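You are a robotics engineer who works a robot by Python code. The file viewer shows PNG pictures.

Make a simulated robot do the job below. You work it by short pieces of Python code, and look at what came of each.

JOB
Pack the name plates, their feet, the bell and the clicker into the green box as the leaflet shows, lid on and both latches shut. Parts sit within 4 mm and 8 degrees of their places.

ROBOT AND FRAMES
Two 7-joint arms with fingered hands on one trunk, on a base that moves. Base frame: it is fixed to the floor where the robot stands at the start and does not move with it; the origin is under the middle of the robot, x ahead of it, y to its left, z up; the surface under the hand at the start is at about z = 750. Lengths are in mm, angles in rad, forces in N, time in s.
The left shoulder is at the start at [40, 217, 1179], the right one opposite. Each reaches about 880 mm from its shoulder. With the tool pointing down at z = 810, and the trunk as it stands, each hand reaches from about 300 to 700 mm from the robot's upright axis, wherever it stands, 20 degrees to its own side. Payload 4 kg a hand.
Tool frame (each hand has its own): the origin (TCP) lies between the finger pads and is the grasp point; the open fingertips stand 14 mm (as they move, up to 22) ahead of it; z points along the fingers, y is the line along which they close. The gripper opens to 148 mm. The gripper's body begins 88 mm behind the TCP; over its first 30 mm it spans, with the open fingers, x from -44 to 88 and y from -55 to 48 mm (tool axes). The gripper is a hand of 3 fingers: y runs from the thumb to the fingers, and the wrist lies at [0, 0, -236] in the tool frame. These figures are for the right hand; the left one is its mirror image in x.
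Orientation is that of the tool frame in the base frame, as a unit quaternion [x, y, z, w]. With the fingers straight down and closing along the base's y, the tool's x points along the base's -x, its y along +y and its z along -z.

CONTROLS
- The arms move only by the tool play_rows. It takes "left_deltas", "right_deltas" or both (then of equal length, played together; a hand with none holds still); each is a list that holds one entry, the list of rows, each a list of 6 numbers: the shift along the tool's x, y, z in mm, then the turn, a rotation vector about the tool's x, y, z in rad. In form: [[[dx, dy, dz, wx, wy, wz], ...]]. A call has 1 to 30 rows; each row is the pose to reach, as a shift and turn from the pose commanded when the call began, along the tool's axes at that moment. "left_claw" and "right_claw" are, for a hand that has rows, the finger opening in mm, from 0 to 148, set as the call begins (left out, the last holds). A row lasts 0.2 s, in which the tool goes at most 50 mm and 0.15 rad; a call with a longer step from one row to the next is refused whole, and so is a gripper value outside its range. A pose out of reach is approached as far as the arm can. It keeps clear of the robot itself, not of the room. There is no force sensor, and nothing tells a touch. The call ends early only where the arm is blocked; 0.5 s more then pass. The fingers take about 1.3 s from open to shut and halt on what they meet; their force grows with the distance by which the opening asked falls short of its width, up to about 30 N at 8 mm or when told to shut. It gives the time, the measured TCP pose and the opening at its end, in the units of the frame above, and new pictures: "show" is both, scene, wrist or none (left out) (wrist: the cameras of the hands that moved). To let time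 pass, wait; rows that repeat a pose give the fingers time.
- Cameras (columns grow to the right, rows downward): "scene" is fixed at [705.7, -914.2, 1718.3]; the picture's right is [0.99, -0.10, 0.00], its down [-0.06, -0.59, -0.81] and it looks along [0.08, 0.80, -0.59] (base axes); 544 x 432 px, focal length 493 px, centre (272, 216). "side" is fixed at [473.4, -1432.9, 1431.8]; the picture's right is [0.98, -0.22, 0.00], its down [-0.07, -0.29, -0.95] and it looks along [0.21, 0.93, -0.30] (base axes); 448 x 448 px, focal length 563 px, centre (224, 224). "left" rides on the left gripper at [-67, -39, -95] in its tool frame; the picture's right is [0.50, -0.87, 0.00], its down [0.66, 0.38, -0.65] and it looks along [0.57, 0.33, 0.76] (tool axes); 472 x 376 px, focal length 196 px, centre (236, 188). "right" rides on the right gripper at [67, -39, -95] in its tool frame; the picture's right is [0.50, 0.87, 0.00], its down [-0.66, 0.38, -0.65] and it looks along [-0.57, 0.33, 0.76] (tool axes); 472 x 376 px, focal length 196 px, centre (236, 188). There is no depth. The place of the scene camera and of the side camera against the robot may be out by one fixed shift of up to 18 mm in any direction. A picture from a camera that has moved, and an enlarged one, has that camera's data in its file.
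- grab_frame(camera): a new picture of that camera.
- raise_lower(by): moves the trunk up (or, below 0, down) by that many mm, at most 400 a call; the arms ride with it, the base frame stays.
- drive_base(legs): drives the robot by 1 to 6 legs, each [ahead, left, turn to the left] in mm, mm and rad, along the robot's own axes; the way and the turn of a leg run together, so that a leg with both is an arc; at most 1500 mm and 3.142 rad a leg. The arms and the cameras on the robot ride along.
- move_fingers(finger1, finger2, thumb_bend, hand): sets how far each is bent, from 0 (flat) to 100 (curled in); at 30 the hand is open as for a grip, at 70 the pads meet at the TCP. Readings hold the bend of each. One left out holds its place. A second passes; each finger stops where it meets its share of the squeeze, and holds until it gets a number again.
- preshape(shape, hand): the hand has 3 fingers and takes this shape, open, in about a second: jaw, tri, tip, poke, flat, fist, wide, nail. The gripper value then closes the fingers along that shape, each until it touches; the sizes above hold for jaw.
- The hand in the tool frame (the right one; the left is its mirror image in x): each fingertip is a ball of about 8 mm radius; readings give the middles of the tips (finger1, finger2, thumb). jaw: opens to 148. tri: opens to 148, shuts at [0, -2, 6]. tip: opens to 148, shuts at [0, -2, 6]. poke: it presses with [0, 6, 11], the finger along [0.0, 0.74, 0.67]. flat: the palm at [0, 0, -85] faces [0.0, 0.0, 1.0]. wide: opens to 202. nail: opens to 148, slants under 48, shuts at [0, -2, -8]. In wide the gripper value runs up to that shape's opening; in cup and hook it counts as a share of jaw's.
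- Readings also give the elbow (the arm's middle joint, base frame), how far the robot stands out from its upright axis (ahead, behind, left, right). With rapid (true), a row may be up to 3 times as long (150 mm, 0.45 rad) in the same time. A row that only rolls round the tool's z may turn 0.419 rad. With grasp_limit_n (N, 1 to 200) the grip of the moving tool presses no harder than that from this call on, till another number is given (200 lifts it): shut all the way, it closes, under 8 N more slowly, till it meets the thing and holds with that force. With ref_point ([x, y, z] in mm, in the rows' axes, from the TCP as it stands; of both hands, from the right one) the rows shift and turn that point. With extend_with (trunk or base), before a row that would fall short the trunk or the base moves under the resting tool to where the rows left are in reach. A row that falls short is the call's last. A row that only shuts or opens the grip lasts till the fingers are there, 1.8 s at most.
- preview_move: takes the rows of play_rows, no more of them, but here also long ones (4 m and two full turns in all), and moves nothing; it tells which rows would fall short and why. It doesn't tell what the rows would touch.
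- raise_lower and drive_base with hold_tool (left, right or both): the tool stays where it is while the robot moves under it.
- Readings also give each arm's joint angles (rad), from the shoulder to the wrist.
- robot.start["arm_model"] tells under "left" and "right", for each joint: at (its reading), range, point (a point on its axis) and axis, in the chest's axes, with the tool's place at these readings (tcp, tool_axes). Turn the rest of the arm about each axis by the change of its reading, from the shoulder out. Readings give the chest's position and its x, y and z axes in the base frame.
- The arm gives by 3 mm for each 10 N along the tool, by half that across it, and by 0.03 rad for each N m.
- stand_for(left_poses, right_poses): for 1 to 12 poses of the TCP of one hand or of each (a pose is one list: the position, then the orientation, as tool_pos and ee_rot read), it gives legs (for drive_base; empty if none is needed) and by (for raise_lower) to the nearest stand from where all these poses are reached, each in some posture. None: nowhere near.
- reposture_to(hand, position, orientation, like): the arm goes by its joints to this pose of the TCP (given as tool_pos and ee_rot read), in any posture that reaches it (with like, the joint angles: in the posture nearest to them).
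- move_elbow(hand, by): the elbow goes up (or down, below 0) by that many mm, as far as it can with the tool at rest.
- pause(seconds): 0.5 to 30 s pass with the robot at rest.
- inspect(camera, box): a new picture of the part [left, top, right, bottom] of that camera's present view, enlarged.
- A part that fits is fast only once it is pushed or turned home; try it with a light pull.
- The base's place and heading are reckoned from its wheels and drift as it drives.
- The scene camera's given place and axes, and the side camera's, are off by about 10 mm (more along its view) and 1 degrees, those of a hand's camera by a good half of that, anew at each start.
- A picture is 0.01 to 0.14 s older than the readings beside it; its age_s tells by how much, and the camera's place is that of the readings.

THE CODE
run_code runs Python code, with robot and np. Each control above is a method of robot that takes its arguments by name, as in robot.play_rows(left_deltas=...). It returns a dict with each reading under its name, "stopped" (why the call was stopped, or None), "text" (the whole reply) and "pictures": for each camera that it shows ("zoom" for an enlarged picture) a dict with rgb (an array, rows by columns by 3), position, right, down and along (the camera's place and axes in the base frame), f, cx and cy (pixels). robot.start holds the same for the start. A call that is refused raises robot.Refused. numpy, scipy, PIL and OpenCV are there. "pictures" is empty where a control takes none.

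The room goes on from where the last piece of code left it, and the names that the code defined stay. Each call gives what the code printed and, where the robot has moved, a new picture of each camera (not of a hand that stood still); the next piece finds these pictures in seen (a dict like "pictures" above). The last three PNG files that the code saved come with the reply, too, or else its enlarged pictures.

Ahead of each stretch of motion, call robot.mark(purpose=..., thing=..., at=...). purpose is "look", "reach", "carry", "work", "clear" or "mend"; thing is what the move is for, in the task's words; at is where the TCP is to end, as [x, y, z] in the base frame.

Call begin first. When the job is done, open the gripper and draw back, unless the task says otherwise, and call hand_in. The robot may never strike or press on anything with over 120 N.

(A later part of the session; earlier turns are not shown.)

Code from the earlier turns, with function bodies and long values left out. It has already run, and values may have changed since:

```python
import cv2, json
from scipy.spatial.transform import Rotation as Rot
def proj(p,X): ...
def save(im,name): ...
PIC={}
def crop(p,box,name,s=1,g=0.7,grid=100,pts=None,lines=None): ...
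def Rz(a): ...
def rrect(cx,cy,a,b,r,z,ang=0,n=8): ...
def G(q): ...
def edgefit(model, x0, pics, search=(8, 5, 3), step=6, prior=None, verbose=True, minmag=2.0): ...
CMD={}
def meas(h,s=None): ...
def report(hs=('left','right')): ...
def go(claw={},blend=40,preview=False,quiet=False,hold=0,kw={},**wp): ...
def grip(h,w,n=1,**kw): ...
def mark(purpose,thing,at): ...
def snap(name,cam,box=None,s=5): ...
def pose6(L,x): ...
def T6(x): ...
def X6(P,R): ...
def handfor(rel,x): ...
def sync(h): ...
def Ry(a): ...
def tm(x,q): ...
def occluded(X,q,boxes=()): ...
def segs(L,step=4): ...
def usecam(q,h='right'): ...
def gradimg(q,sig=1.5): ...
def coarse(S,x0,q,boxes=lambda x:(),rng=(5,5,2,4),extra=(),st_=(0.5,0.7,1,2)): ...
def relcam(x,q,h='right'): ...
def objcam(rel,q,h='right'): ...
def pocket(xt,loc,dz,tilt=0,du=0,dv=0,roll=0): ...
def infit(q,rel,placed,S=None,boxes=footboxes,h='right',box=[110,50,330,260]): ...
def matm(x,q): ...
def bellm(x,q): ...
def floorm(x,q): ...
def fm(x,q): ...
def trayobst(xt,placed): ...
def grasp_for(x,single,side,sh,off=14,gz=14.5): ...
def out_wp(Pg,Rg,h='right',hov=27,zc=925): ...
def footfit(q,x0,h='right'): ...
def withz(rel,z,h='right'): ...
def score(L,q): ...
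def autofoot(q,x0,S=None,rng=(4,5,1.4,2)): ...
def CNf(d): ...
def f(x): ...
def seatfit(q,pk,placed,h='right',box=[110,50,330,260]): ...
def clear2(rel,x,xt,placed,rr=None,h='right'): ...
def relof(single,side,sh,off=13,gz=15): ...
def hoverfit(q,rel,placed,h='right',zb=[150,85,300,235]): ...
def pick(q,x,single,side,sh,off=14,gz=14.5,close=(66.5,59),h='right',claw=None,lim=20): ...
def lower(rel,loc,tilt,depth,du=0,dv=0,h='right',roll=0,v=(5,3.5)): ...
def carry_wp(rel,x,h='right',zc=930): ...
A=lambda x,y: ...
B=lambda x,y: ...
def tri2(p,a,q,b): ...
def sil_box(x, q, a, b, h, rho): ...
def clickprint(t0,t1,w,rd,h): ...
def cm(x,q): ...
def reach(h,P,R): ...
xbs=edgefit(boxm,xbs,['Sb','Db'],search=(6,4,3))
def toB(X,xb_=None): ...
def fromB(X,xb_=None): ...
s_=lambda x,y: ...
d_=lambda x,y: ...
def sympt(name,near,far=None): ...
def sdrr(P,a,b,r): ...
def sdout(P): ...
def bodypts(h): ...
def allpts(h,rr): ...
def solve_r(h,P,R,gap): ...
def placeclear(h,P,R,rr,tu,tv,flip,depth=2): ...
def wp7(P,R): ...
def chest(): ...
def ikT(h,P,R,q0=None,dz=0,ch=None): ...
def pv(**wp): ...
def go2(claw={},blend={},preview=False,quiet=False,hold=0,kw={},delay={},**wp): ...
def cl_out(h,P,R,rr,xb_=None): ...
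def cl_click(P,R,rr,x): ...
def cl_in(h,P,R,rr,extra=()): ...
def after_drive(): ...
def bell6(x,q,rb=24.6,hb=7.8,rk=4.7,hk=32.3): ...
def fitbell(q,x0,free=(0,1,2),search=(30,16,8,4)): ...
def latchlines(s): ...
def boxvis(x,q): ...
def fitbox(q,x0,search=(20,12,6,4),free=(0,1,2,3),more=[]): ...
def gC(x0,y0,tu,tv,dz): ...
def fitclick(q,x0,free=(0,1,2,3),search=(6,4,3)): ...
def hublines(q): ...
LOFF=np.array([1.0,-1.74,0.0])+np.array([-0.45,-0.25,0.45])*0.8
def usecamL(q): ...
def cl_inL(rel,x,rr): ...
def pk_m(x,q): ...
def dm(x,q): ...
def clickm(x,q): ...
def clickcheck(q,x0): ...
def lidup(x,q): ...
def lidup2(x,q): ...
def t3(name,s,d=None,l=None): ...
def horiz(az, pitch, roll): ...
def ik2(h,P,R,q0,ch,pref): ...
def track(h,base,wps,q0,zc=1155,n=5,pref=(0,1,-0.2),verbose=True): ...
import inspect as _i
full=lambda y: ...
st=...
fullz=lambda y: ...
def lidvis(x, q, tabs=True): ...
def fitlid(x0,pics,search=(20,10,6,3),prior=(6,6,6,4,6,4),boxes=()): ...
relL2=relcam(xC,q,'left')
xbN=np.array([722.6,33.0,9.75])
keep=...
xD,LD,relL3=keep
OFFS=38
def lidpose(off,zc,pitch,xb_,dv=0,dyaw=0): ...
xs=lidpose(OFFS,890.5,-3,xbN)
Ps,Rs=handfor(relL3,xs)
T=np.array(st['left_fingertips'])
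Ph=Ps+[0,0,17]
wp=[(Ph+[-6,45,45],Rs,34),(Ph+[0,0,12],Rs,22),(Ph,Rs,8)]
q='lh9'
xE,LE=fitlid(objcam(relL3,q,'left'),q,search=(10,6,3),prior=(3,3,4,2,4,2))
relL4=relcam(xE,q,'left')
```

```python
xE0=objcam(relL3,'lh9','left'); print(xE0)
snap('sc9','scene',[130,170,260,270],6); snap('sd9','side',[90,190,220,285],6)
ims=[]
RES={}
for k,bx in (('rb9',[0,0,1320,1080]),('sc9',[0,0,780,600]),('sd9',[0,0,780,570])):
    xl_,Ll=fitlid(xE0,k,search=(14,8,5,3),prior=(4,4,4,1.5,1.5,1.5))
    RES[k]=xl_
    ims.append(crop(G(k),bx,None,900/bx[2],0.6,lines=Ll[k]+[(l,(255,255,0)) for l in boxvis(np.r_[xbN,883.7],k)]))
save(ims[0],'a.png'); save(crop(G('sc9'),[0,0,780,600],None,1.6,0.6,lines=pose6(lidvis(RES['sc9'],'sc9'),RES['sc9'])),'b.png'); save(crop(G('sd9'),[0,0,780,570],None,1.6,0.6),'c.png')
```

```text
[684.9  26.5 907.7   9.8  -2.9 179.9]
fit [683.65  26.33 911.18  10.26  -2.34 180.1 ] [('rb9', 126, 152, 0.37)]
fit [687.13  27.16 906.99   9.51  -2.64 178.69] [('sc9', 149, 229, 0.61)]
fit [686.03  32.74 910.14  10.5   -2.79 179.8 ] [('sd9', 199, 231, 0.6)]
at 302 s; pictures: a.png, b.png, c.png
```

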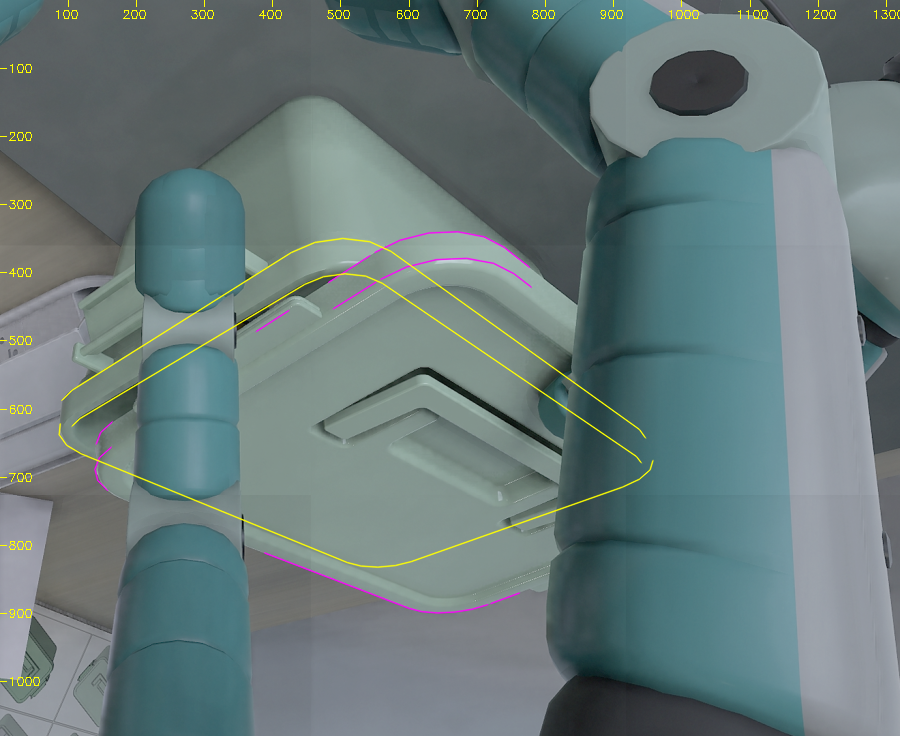

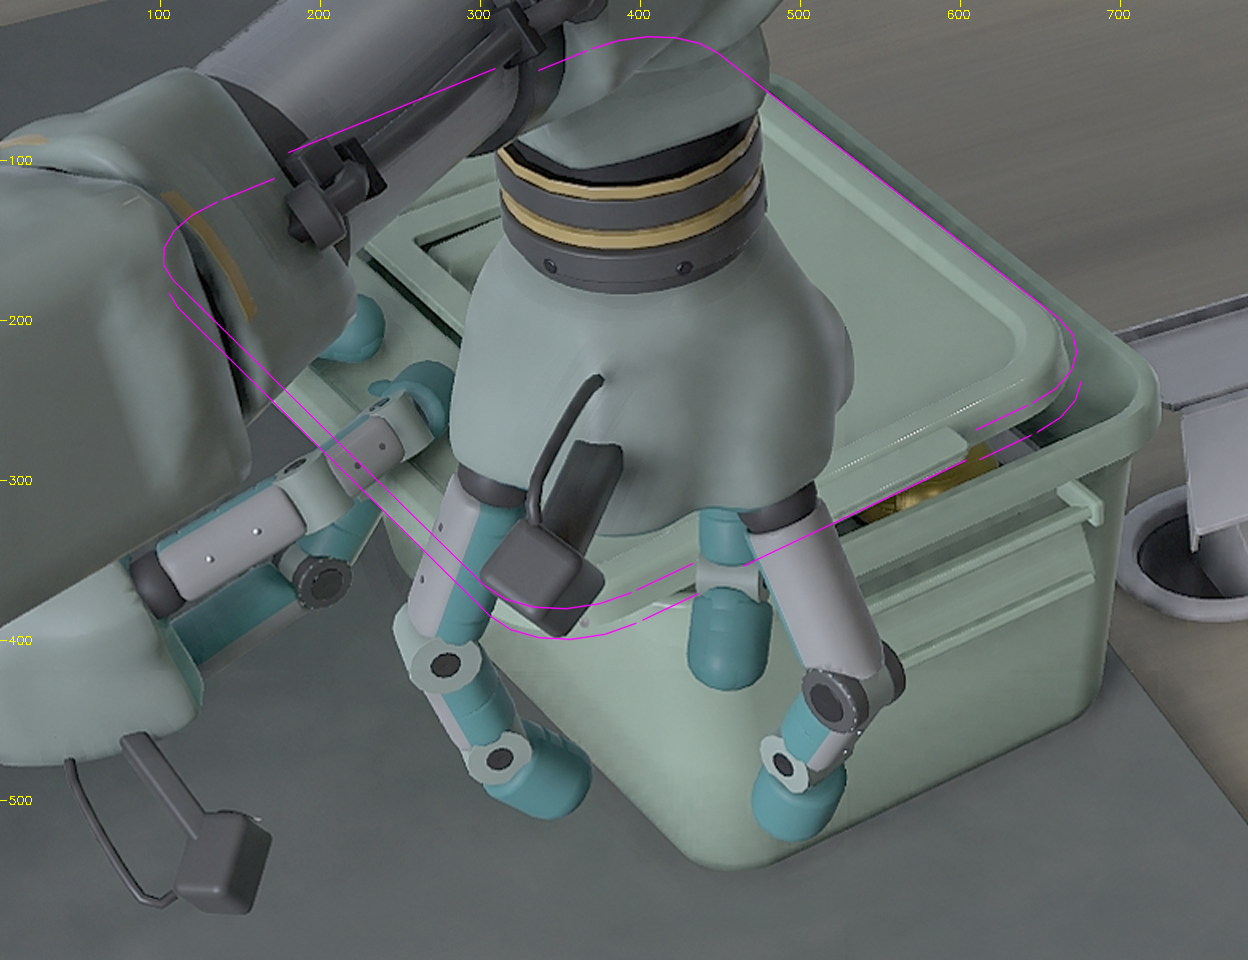

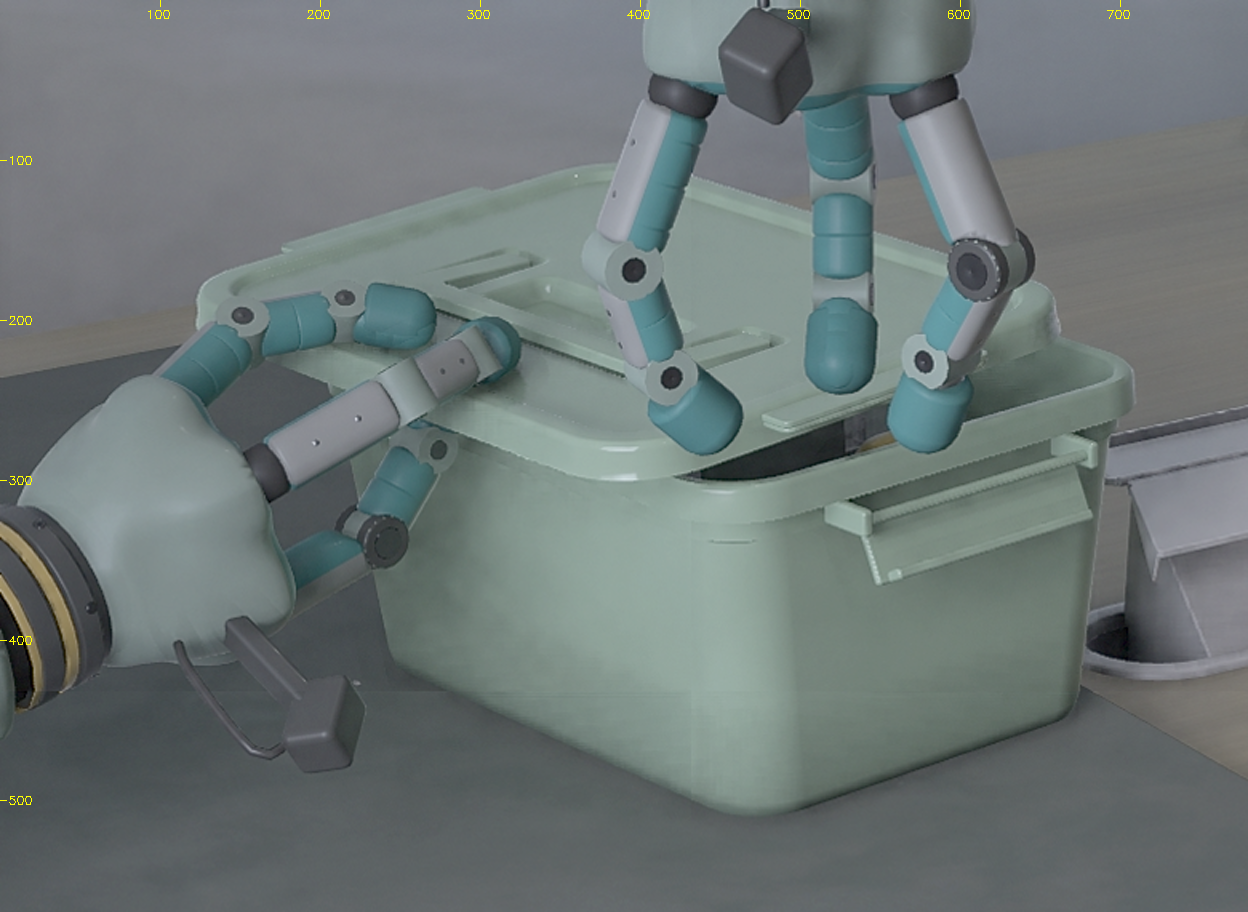

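```python
from matplotlib.path import Path as _P
def inpoly(uv,polys):
    o=np.zeros(len(uv),bool)
    for pl in polys:
        c=np.array(pl,np.float32); o|=np.array([cv2.pointPolygonTest(c,(float(a),float(b)),False)>=0 for a,b in uv])
    return o
def lidsil(x,q):
    # silhouette edges only (+ skirt's lower edge on the front)
    p,r=T6(x); c=r.T@(G(q)['position']-p); a,b,rr,hs=96.9,127.3,29.6,11.1; L=[]
    sk=rrect(0,0,a-0.1,b-0.1,rr,hs,n=6); tp=rrect(0,0,a-1.0,b-1.0,rr,0.7,n=6)
    for P_,ist in((sk,0),(tp,1)):
        for p0,p1 in zip(P_[:-1],P_[1:]):
            d=p1-p0; n=np.array([d[1],-d[0],0]); front=n@(c-p0)>0
            if c[2]<0: vis=(front and not ist) or (ist and not front)
            else: vis=front or not ist
            if not vis: continue
            if abs(d[0])>60 and c[2]<0:
                for s in(-1,1): L.append(np.array([[s*50,p0[1],p0[2]],[s*66,p0[1],p0[2]]]))
            else: L.append(np.array([p0,p1]))
    if c[2]<0:
        for s in(-1,1): L.append(np.array([[-37,s*136.5,0.7 if s*c[1]<b else 4.3],[37,s*136.5,0.7 if s*c[1]<b else 4.3]]))
    return L
def visS(S,Wd,q,mask=(),boxes=()):
    p=G(q); M=Wd.mean(1); ok=((M-p['position'])@p['along']>20)
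    if PIC[q]['cam'] in('left','right'): ok&=~(occluded(Wd[:,0],q,boxes)|occluded(Wd[:,1],q,boxes))
    if mask: ok&=~inpoly(proj(p,M),mask)
    return ok
MASK={'sc9':[[(0,0),(490,0),(480,110),(540,200),(530,300),(570,420),(500,540),(280,500),(230,300),(0,420)]],
      'sd9':[[(365,0),(660,0),(660,170),(610,290),(540,290),(400,290),(360,170)],[(0,200),(130,190),(330,190),(330,250),(290,300),(250,370),(200,480),(0,480)]],
      'rb9':[],'lh9':[]}
# box by each camera, on the pictures without lid where there are any
def boxfit6(q,x0,mask=(),extra=lambda x:[],search=(10,6,3),free=(0,1,2,3),prior=(5,5,2,5),boxes=()):
    x=np.array(x0,float)
    for i,sr in enumerate(search):
        S=segs(boxvis(x,q),5); S=S[visS(S,S,q,mask,boxes)]; loc=[toB(l-[0,0,x[3]],x) for l in S]
        def full(y): z=x.copy(); z[list(free)]=y; return z
        m=lambda y,k:[fromB(l,full(y))+[0,0,full(y)[3]] for l in loc]
        x=full(edgefit(m,x[list(free)],[q],search=(sr,),prior=np.array(prior)[list(free)],verbose=i==len(search)-1))
    return x,m(x[list(free)],q)
bR,_=boxfit6('rb3',[721.6,31.8,9.6,883.7]); 
bR2,_=boxfit6('rb3',[721.6,31.8,9.6,883.7],free=(0,1,2))
print(G('rb3')['position'],G('rb9')['position'],G('rb3')['along'],G('rb9')['along'])
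print([k for k in PIC if PIC[k]['cam'] in('scene','side')])
```

```text
fit [721.49  31.55   9.66 883.89] [('rb3', 156, 158, 0.45)]
fit [721.63  31.77   9.64] [('rb3', 156, 158, 0.47)]
[ 559.9 -302.7 1061.7] [ 561.5 -303.5 1061.9] [ 0.4  0.5 -0.8] [ 0.4  0.5 -0.8]
['S0', 'D0', 'Sfull', 'Dfull', 'S1', 'D1', 'S2', 'D2', 'S3', 'D3', 'S4', 'D4', 'S5', 'D5', 'S6', 'D6', 'D7', 'S8', 'D8', 'D9', 'S10', 'S12', 'D12', 'S18', 'S21', 'D21', 'S23', 'S27', 'D27', 'S28', 'S29', 'S30', 'D30', 'S31', 'LF', 'LFD', 'D31', 'S31f', 'D31f', 'S34', 'D34', 'S36', 'D36', 'S36m', 'D36m', 'S40', 'S42', 'D42', 'S48', 'D48', 'S54', 'D54', 'Sb', 'Db', 'Lg', 'Lgd', 'Ll', 'Lld', 'S59', 'Se', 'sc1', 'lf9', 'lf10', 'wl', 'sd2', 'sd3', 'sd5', 'sd6', 'sc8', 'sc9', 'sd9']
at 302 s; pictures: none, as the robot has not moved
```

```python
def boxsil(x,q):
    # rim edges plus the lower edge of the rim band
    return boxvis(x,q)
def jointfit(pics,xl0,xb0,search=(10,6,3),MASK={},bprior=(3,3,0.5,2),lprior=(6,6,6,2,1.5,1.5),verbose=True):
    # xl: lid pose in the box frame (z relative to rim), per-camera box pose
    n=len(pics); y=np.r_[xl0,np.concatenate([xb0[k] for k in pics])]; y0=y.copy()
    def bp(y,k): i=pics.index(k); return y[6+4*i:10+4*i]
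    def lp(y,k): b=bp(y,k); return np.r_[fromB(y[:3],b)+[0,0,b[3]],y[3]+b[2],y[4],y[5]]
    for it,sr in enumerate(search):
        VL={};VB={}
        for k in pics:
            x=lp(y,k); b=bp(y,k)
            bb=[(np.r_[b[0],b[1],b[3],b[2],0,0],np.array([0,0,-60.]),[86,116,60])]
            S=segs(lidsil(x,k),5); Wd=np.array(pose6(list(S),x)); ok=visS(S,Wd,k,MASK.get(k,()),bb)
            if PIC[k]['cam'] in('scene','side'): pass
            VL[k]=list(S[ok])
            S=segs(boxsil(b,k),5); lb=[(x,np.array([0,0,5.5]),[99,130,7.5]),(x,np.array([0,0,2.5]),[43,139,4])]
            ok=visS(S,S,k,MASK.get(k,()),lb)&~occl_box(S.mean(1),k,lb)
            VB[k]=[toB(l-[0,0,b[3]],b) for l in S[ok]]
        m=lambda y,k:pose6(VL[k],lp(y,k))+[fromB(l,bp(y,k))+[0,0,bp(y,k)[3]] for l in VB[k]]
        y=edgefit2(m,y,y0,pics,sr,np.r_[lprior,np.tile(bprior,n)],verbose and it==len(search)-1)
    return y[:6],{k:bp(y,k) for k in pics},{k:m(y,k) for k in pics}
def occl_box(X,q,boxes):
    c=G(q)['position']; d=X-c; l=np.linalg.norm(d,axis=1); d=d/l[:,None]; o=np.zeros(len(X),bool)
    for x,cen,hf in boxes:
        p,r=T6(x); cl=r.T@(c-p)-cen; dl=d@r; hf=np.array(hf)
        with np.errstate(divide='ignore'): t1=(-hf-cl)/dl; t2=(hf-cl)/dl
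        tn=np.minimum(t1,t2).max(1); tf=np.maximum(t1,t2).min(1); o|=(tn<tf)&(tn<l)
    return o
src=_i.getsource(edgefit).replace('def edgefit(model,x0,pics,search=(8,5,3),step=6,prior=None,verbose=True,minmag=2.0):','def edgefit2(model,xs,x0,pics,sr0,prior,verbose=True,step=6,minmag=2.0):\n    search=(sr0,)').replace('x=np.array(x0,float); GG','x=np.array(xs,float); GG')
exec(src)
xl0=np.r_[toB(xE0[:3],xbN)+[0,0,-883.7+3],0.2,-2.8,180]
print(xl0)
xb0={'rb9':np.array([722.5,31.5,9.66,883.8]),'sc9':np.r_[xbs,883.7],'sd9':np.r_[xbs,883.7]}
yl,yb,LL=jointfit(['rb9','sc9','sd9'],xl0,xb0,MASK=MASK,search=(12,8,5,3))
print(yl,yb)
save(crop(G('rb9'),[0,200,1000,950],None,1.2,0.6,lines=LL['rb9']),'a.png'); save(crop(G('sc9'),[300,0,780,500],None,2,0.6,lines=LL['sc9']),'b.png'); save(crop(G('sd9'),[80,60,780,400],None,1.8,0.6,lines=LL['sd9']),'c.png')
```

```text
[-38.3  -0.1  27.    0.2  -2.8 180. ]
fit [-38.65   0.43  27.69   0.7   -2.53 180.   721.95  32.42   9.61 883.59 722.19  37.1    9.88 883.01 724.84  40.84   9.91 881.74] [('rb9', 151, 162, 0.29), ('sc9', 139, 139, 0.1), ('sd9', 125, 130, 0.44)]
[-38.6   0.4  27.7   0.7  -2.5 180. ] {'rb9': array([721.9,  32.4,   9.6, 883.6]), 'sc9': array([722.2,  37.1,   9.9, 883. ]), 'sd9': array([724.8,  40.8,   9.9, 881.7])}
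at 302 s; pictures: a.png, b.png, c.png
```

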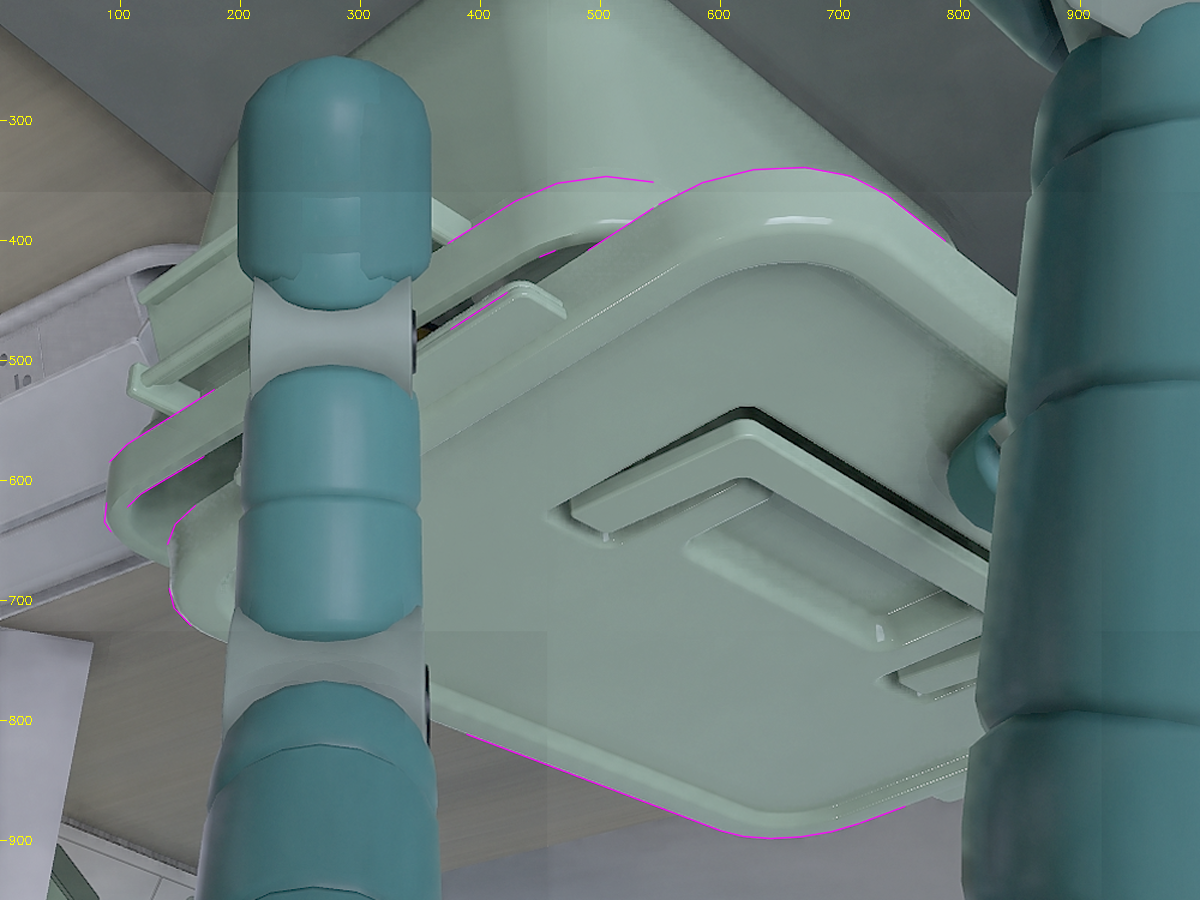

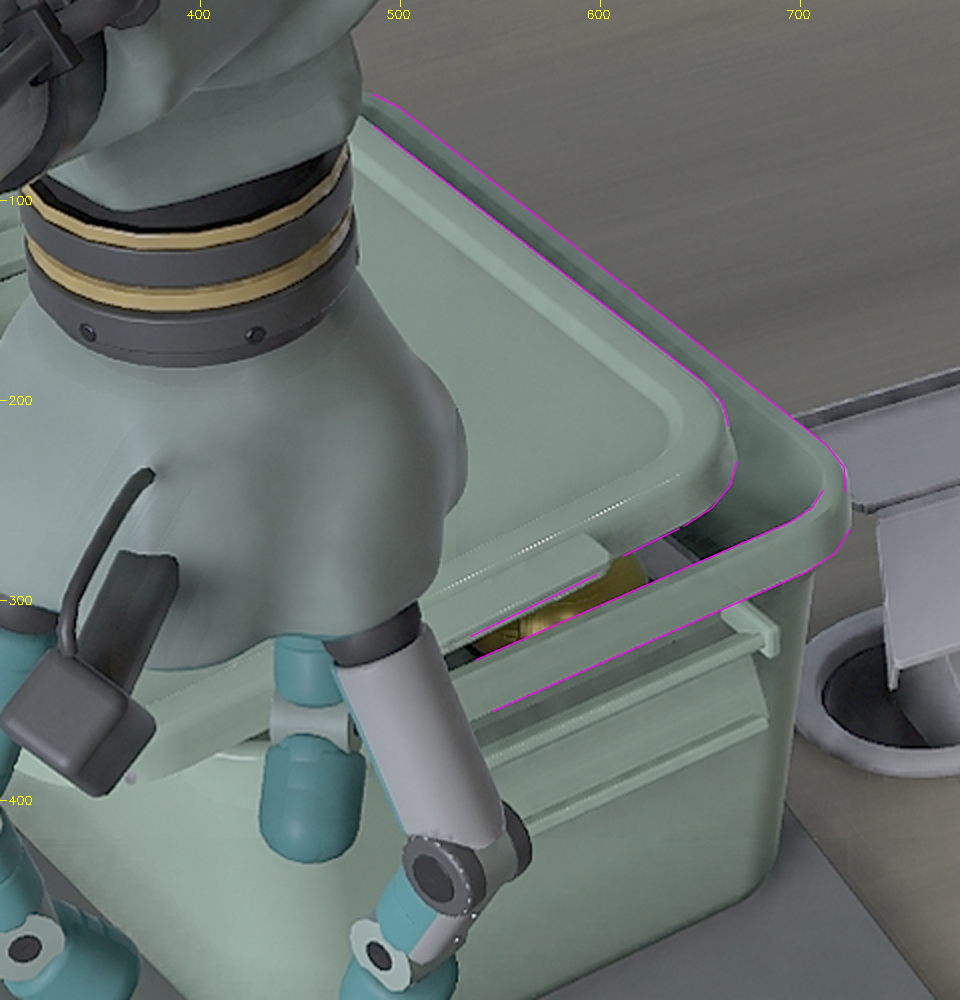

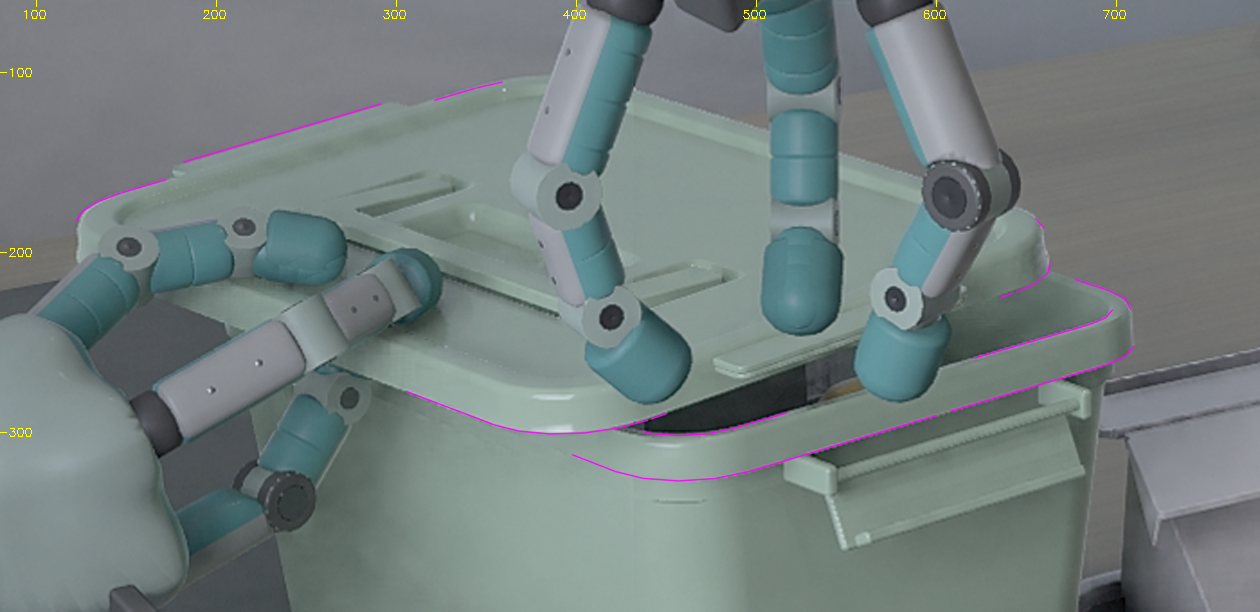

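```python
P0,R0=meas('left'); CMD['left']=(P0.copy(),R0.copy())
c=fromB(yl[:3]+[0,0,883.7],xbN); Rd_=Rz(np.radians(-0.6))
d=Rz(np.radians(xbN[2]))@[0.5,-0.4,0]
P1=c+Rd_@(P0-c)+d; R1=Rd_@R0
go(left=[(P1+[0,0,-10],R1,6),(P1+[0,0,-19.5],R1,3.5)],blend=2)
snap('rb10','right',[180,160,400,340],6); snap('sc10','scene',[130,170,260,270],6); snap('sd10','side',[90,190,220,285],6)
M2={'sc10':MASK['sc9'],'sd10':[MASK['sd9'][0],[(0,200),(130,220),(330,230),(330,300),(290,350),(250,420),(200,520),(0,520)]]}
pk_=['rb10','sc10','sd10']
yl2,yb2,LL=jointfit(pk_,np.r_[-38.1,0,8.2,0.1,-2.5,180],dict(zip(pk_,yb.values())),MASK=M2,search=(10,6,4,3),bprior=(1.5,1.5,0.3,1))
print(yl2)
save(crop(G('rb10'),[0,200,1000,950],None,1.2,0.6,lines=LL['rb10']),'a.png'); save(crop(G('sc10'),[300,0,780,500],None,2,0.6,lines=LL['sc10']),'b.png'); save(crop(G('sd10'),[80,60,780,400],None,1.8,0.6,lines=LL['sd10']),'c.png')
```

```text
5 rows
left at [613.5  13.8 874.1] yaw -171.7 z-axis [0.963 0.167 0.211] off [ 0.2 -1.2 -2.3] [-0.1 -0.4  0.2] open 8.8 bend [61.0, 61.0, 81.0] 
   tips [[-19.8, 15.2, 7.8], [20.5, 15.6, 5.8], [0.0, 2.7, 1.4]] q [0.398, 0.077, -0.881, 1.496, -1.061, -1.216, 1.899] elbow [195.7 187.  823.3]
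t 303.2 stopped None chest z 1151.9
fit [-37.75   0.11   8.87   0.21  -2.59 179.74 722.    32.47   9.65 883.65 722.09  37.11   9.89 883.11 725.48  41.66   9.87 881.3 ] [('rb10', 147, 149, 0.23), ('sc10', 121, 126, 0.08), ('sd10', 105, 106, 0.4)]
[-37.8   0.1   8.9   0.2  -2.6 179.7]
at 303 s; pictures: scene, left, side, a.png, b.png, c.png
```

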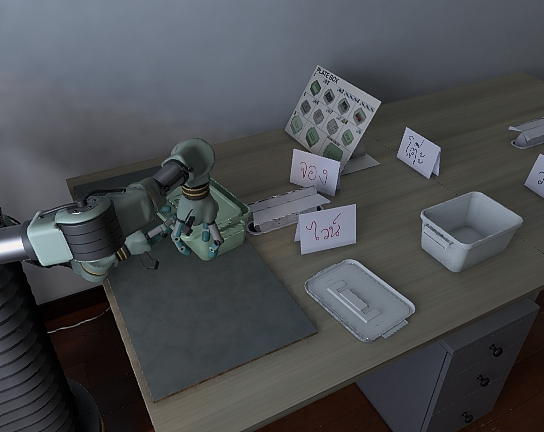

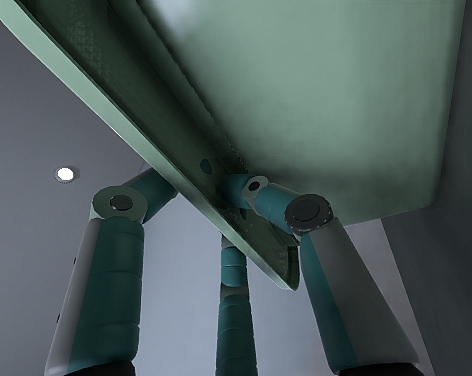

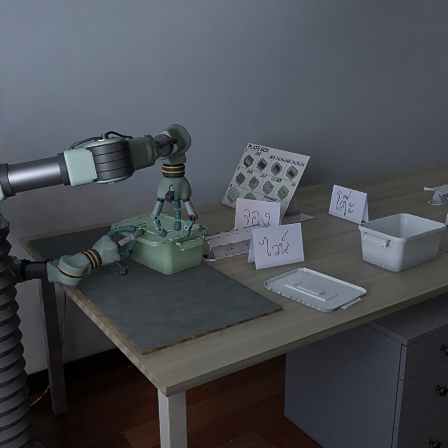

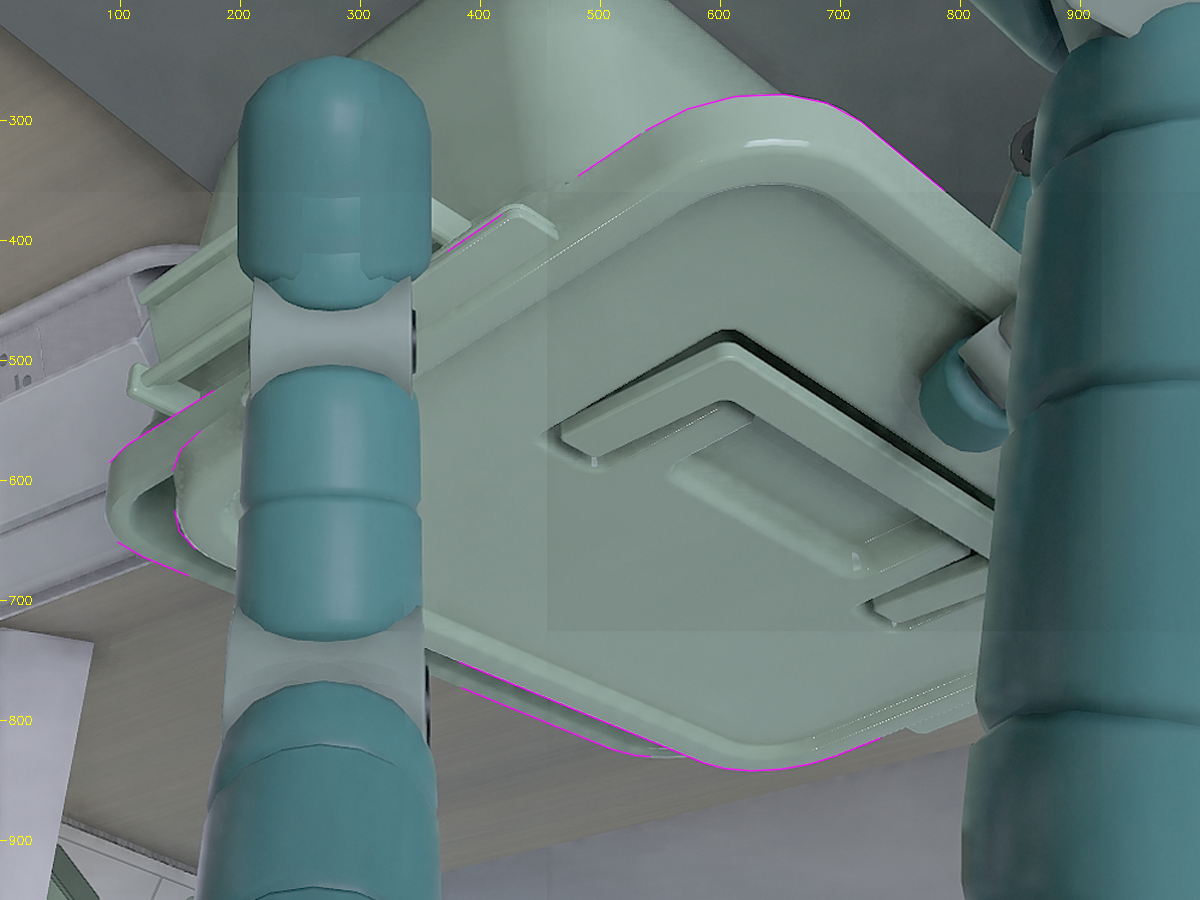

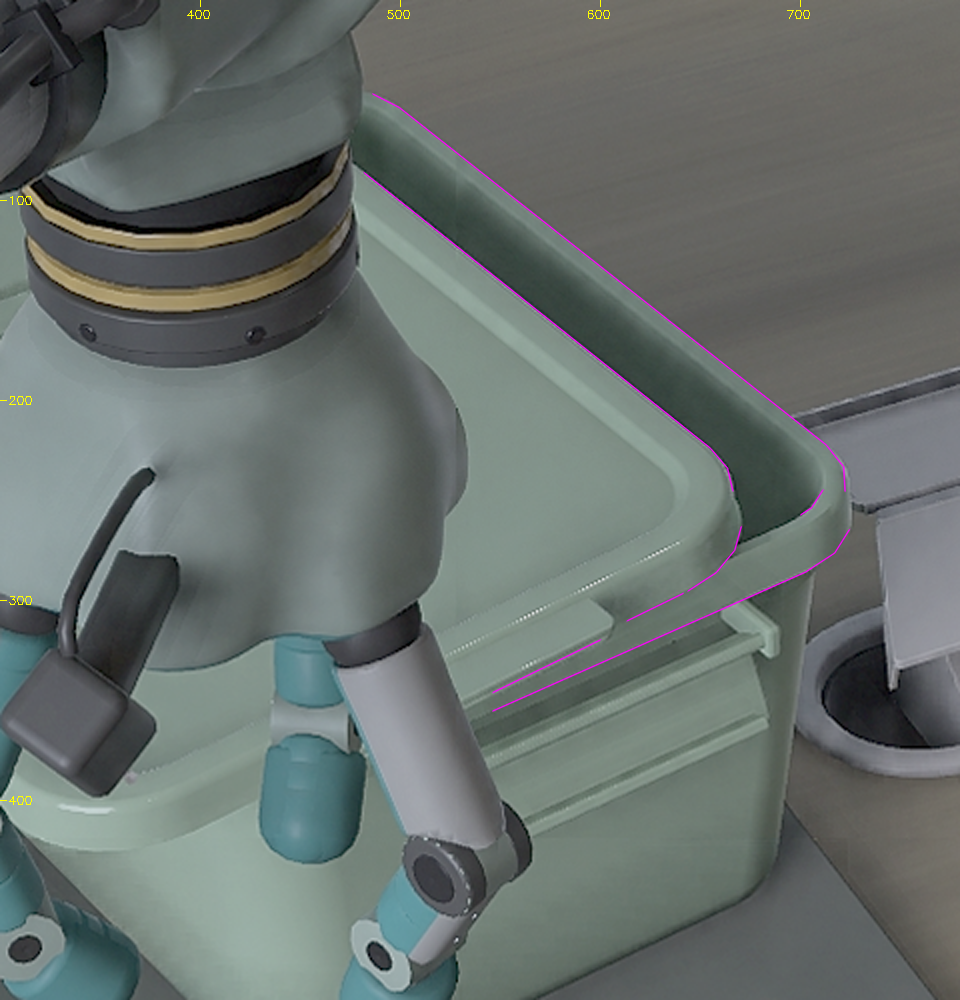

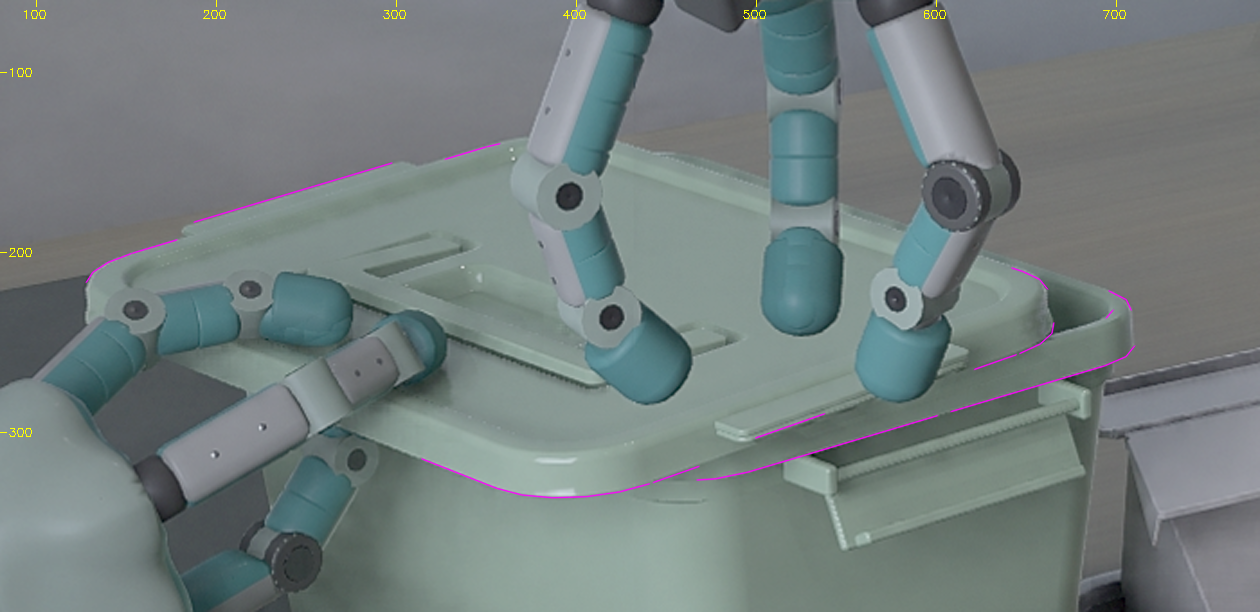

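```python
xlb=np.r_[fromB(yl2[:3]+[0,0,883.7],xbN),xbN[2]+yl2[3],yl2[4],yl2[5]]
Ph_,Rh_=handfor(relL3,xlb); print(Ph_,meas('left')[0],Rh_[:,2],meas('left')[1][:,2])
Rm=meas('left')[1]
CMD['left']=(Ph_+Rm@LOFF,Rm.copy()); P0,R0=CMD['left']
print(toB(P0+np.array(st['left_fingertips'])@R0.T,xbN))
Rq=horiz(xbN[2],-3,-180); tipm=np.array([0,23,5.5])
def pushpose(uB,zt=881.5): return fromB([uB,0,zt],xbN)-Rq@tipm
eu=Rz(np.radians(xbN[2]))@[1,0,0]
Pq0=pushpose(-37.8-96.9-8-7)
wp=[(P0+[0,0,6]-eu*3,R0,6),(P0+[0,0,6]-eu*46,R0,16),(Pq0,Rq,10)]
for P,R,_ in [(P0,R0,0)]+wp+[(pushpose(-104.4),Rq,0)]: print(toB(P,xbN),toB(P+np.array([[40,23,5.5],[0,-46,5.5]])@R.T,xbN).round(1).tolist(),round(cl_out('left',P,R,[46,46,46],xbN),1))
go(left=wp+[(pushpose(-104.4),Rq,7)],blend=5,preview=True)
```

```text
[613.1  13.6 879.6] [613.5  13.8 874.1] [1.  0.2 0.2] [1.  0.2 0.2]
[[-106.   -19.7  894.3]
 [-108.1   20.6  894.1]
 [-109.6    0.1  880.7]]
[-110.4    0.1  877.7] [[-109.9, 40.2, 901.2], [-95.3, -0.2, 833.9]] 4.2
[-113.4    0.1  883.7] [[-112.9, 40.2, 907.2], [-98.3, -0.2, 839.9]] 6.4
[-156.4    0.1  883.7] [[-155.9, 40.2, 907.2], [-141.3, -0.2, 839.9]] 49.4
[-154.    -0.   858.2] [[-149.7, 40.0, 881.5], [-146.1, 0.0, 812.6]] 48.3
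[-108.7    0.   858.2] [[-104.4, 40.0, 881.5], [-100.8, 0.0, 812.6]] 3.0
every row is in reach
left fingertips at the last pose, as now bent (base frame): [[583.0, 226.0, 871.0], [561.0, 260.0, 871.0], [568.0, 241.0, 859.0]]
at 303 s; pictures: scene, side
```

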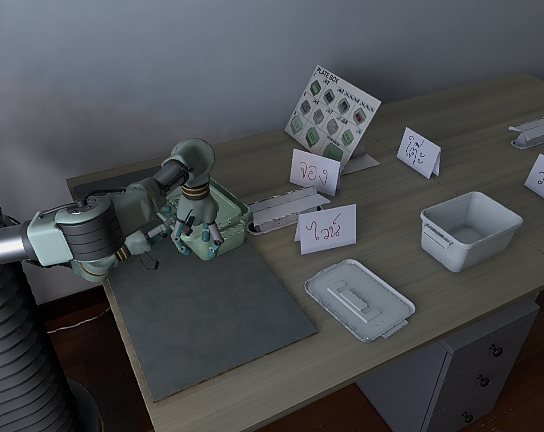

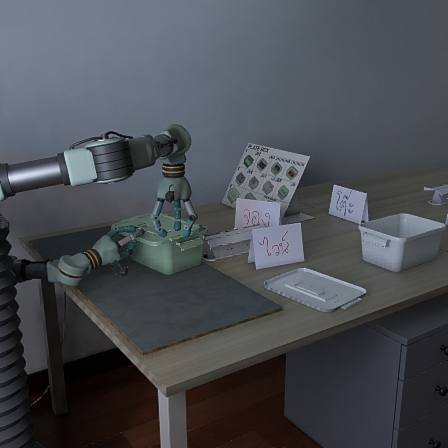

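```python
mark('work','lid',pushpose(-104.4))
grip('left',76)
go(left=wp,blend=[4,12])
snap('rb11','right',[180,160,400,340],6); snap('sc11','scene',[130,170,260,270],6); snap('sd11','side',[90,190,220,285],6)
M2={'sc11':MASK['sc9'],'sd11':[MASK['sd9'][0],[(0,200),(130,200),(260,250),(300,320),(250,420),(200,520),(0,520)]]}
pk_=['rb11','sc11','sd11']
yl3,yb3,LL=jointfit(pk_,yl2-[0,0,1,0,0,0],dict(zip(pk_,yb2.values())),MASK=M2,search=(10,6,4,3),bprior=(1.5,1.5,0.3,1))
print(yl3)
save(crop(G('rb11'),[0,200,1320,950],None,1.0,0.6,lines=LL['rb11']),'a.png'); save(crop(G('sd11'),[0,60,780,500],None,1.6,0.6,lines=LL['sd11']),'c.png')
```

```text
1 rows
left at [614.1  14.2 876.9] yaw -172.1 z-axis [0.963 0.166 0.212] off [ 0.4 -0.1 -0.8] [-0.1 -0.  -0.1] open 76.8 bend [49.0, 49.0, 50.0] 
   tips [[-40.5, 24.1, 6.1], [41.0, 24.1, 6.1], [-0.4, -46.1, 5.6]] q [0.398, 0.079, -0.881, 1.492, -1.065, -1.216, 1.904] elbow [194.5 187.4 821.8]
t 305.1 stopped None chest z 1151.9
STOPPED t: 306.1
left_tool_pos: [560.6, 234.8, 879.7]
left_ee_rot: [0.307, 0.548, 0.676, 0.385]
left_opening: 76.7
left_shape: jaw
left_bend: [49.0, 49.0, 49.0]
left_fingertips: [[-40.5, 24.1, 6.1], [40.2, 22.7, 5.0], [-0.4, -46.1, 5.6]]
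left_joint angles: [0.394, 0.086, -0.899, 1.527, -1.038, -1.241, 1.885]
left_elbow: [113.7, 247.4, 818.6]
right_tool_pos: [659.7, -2.1, 965.0]
right_ee_rot: [-0.384, 0.923, 0.001, 0.001]
right_opening: 51.1
right_shape: jaw
right_bend: [57.0, 57.0, 56.0]
right_fingertips: [[27.6, 16.7, 4.9], [-29.2, 15.5, 6.1], [-0.7, -32.6, 6.2]]
right_joint angles: [1.751, 0.468, -1.759, 1.159, -1.974, 1.861, 1.239]
right_elbow: [489.5, -229.0, 1207.3]
left joints allow a turn about the tool's z of: [6.283, 0.0]
trunk travel left (down, up): [-324.0, 182.0]
robot x, y, heading: [10.9, -36.9, 0.375]
stands out: [667.0, 276.0, 295.0, 430.0]
chest position: [16.5, -34.1, 1152.4]
chest axes: [[0.9313, 0.3642, -0.0048], [-0.3642, 0.9313, 0.0009], [0.0048, 0.0009, 1.0]]
stopped in row 4 (left hand): the arm was blocked (arm near the robot's body); the commanded pose is now the measured one
10 rows
left at [607.6  13.  879.7] yaw -172.3 z-axis [0.964 0.163 0.211] off [36.8  6.1 21.5] [ 1.1 -9.1 -0.2] open 76.7 bend [49.0, 49.0, 49.0] 
   tips [[-40.5, 24.1, 6.1], [40.2, 22.7, 5.0], [-0.4, -46.1, 5.6]] q [0.394, 0.086, -0.899, 1.527, -1.038, -1.241, 1.885] elbow [196.5 188.5 818.6]
t 306.1 stopped stopped in row 4 (left hand): the arm was blocked (arm near the robot's body); the commanded pose is now the measured one chest z 1152.4
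fit [-37.4    0.2    7.31   0.33  -2.62 180.13 722.29  32.75   9.6  883.52 722.19  37.28   9.89 882.91 725.78  42.23  10.01 881.01] [('rb11', 146, 148, 0.23), ('sc11', 112, 119, 0.13), ('sd11', 110, 113, 0.49)]
[-37.4   0.2   7.3   0.3  -2.6 180.1]
at 306 s; pictures: scene, left, side, a.png, c.png
```

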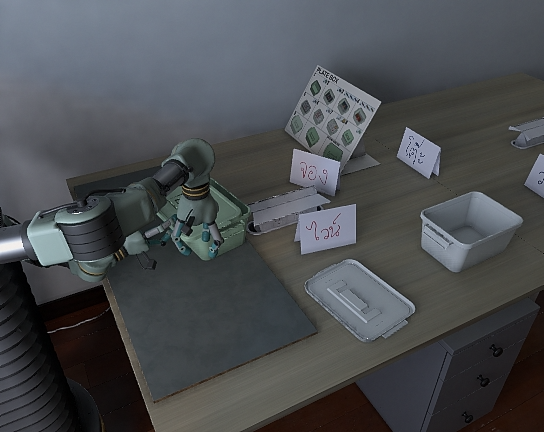

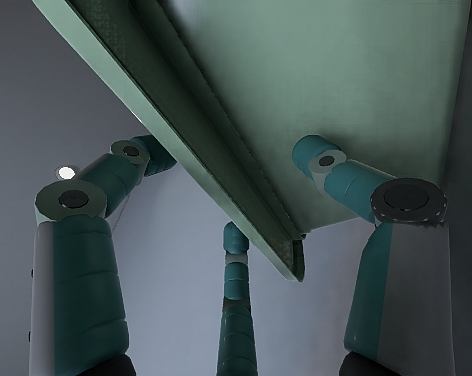

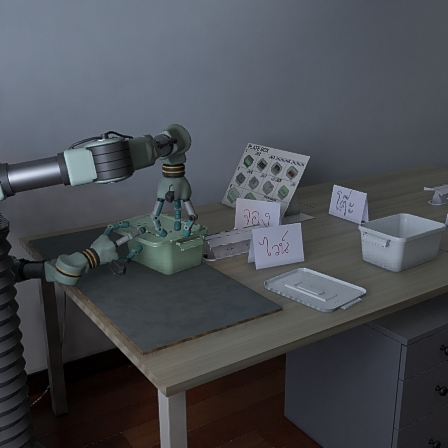

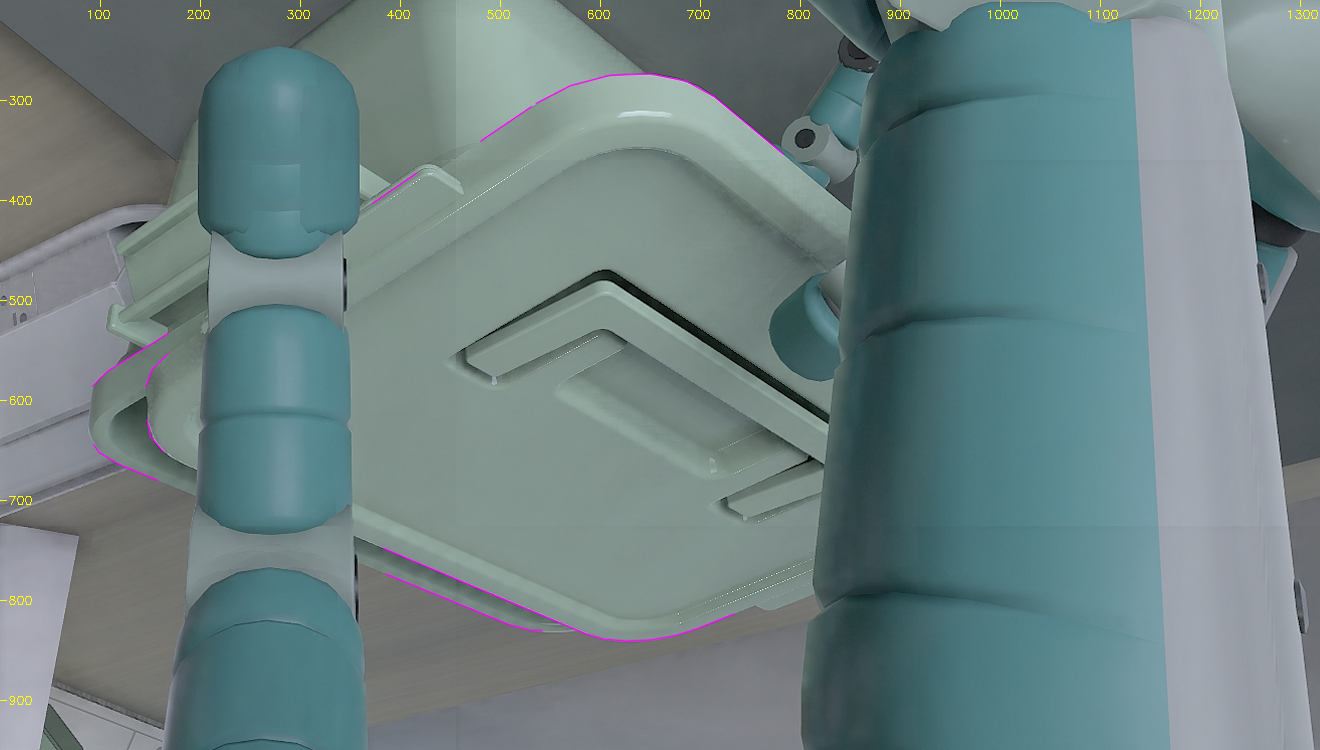

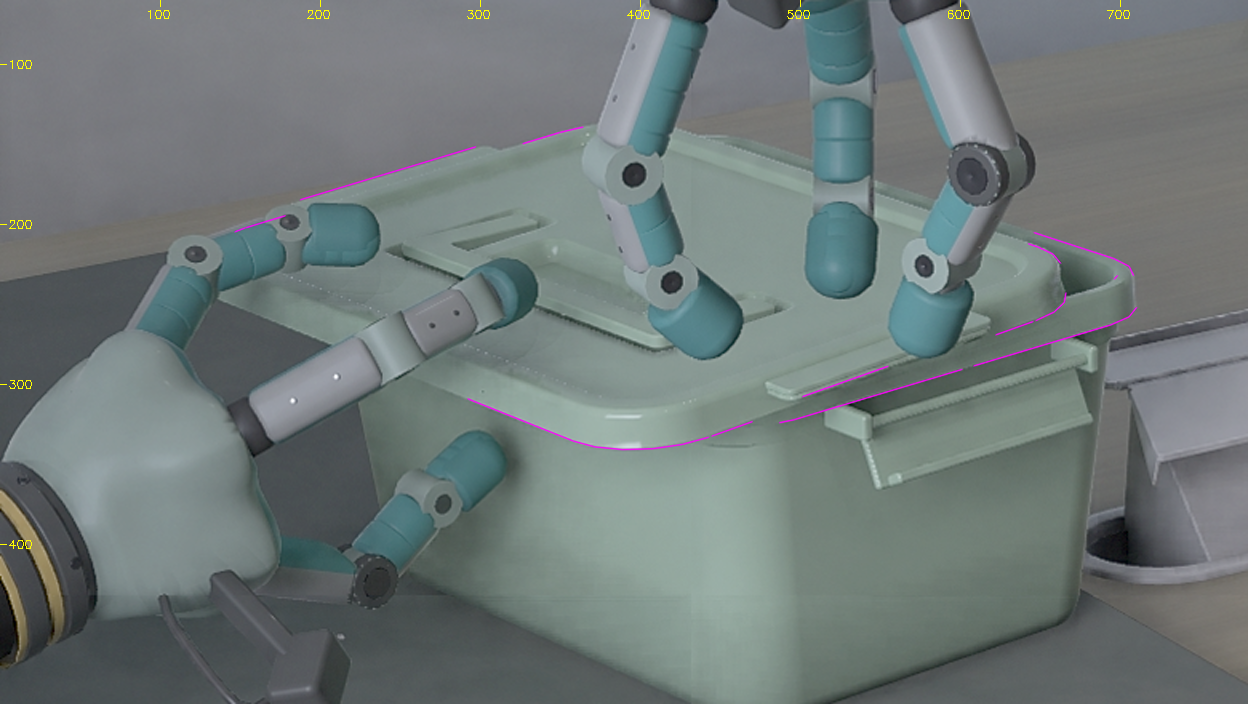

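```python
mark('mend','lid',meas('left')[0])
st=robot.move_elbow(hand='left',by=120)
sync('left'); report(('left',)); print(st['text'][-400:])
```

```text
left at [606.4  15.4 878.3] yaw -171.8 z-axis [0.963 0.166 0.213] off [-1.3  1.3 -1.5] [-0.  -0.1  0.1] open 76.7 bend [49.0, 49.0, 49.0] 
   tips [[-40.5, 24.1, 6.1], [40.2, 22.7, 5.0], [-0.4, -46.1, 5.6]] q [0.96, 0.22, -1.794, 1.529, -0.059, -2.136, 2.625] elbow [328.5 230.7 937.7]
t 308.1 stopped None chest z 1151.7
.2, 15.5, 6.1], [-0.7, -32.6, 6.2]]
right_joint angles: [1.752, 0.468, -1.759, 1.164, -1.976, 1.861, 1.243]
right_elbow: [488.5, -228.1, 1208.9]
trunk travel left (down, up): [-324.0, 182.0]
robot x, y, heading: [10.9, -36.9, 0.375]
stands out: [667.0, 276.0, 334.0, 430.0]
chest position: [15.8, -33.2, 1151.7]
chest axes: [[0.9313, 0.3642, -0.005], [-0.3642, 0.9313, 0.0007], [0.0049, 0.0012, 1.0]]
at 308 s; pictures: scene, side
```

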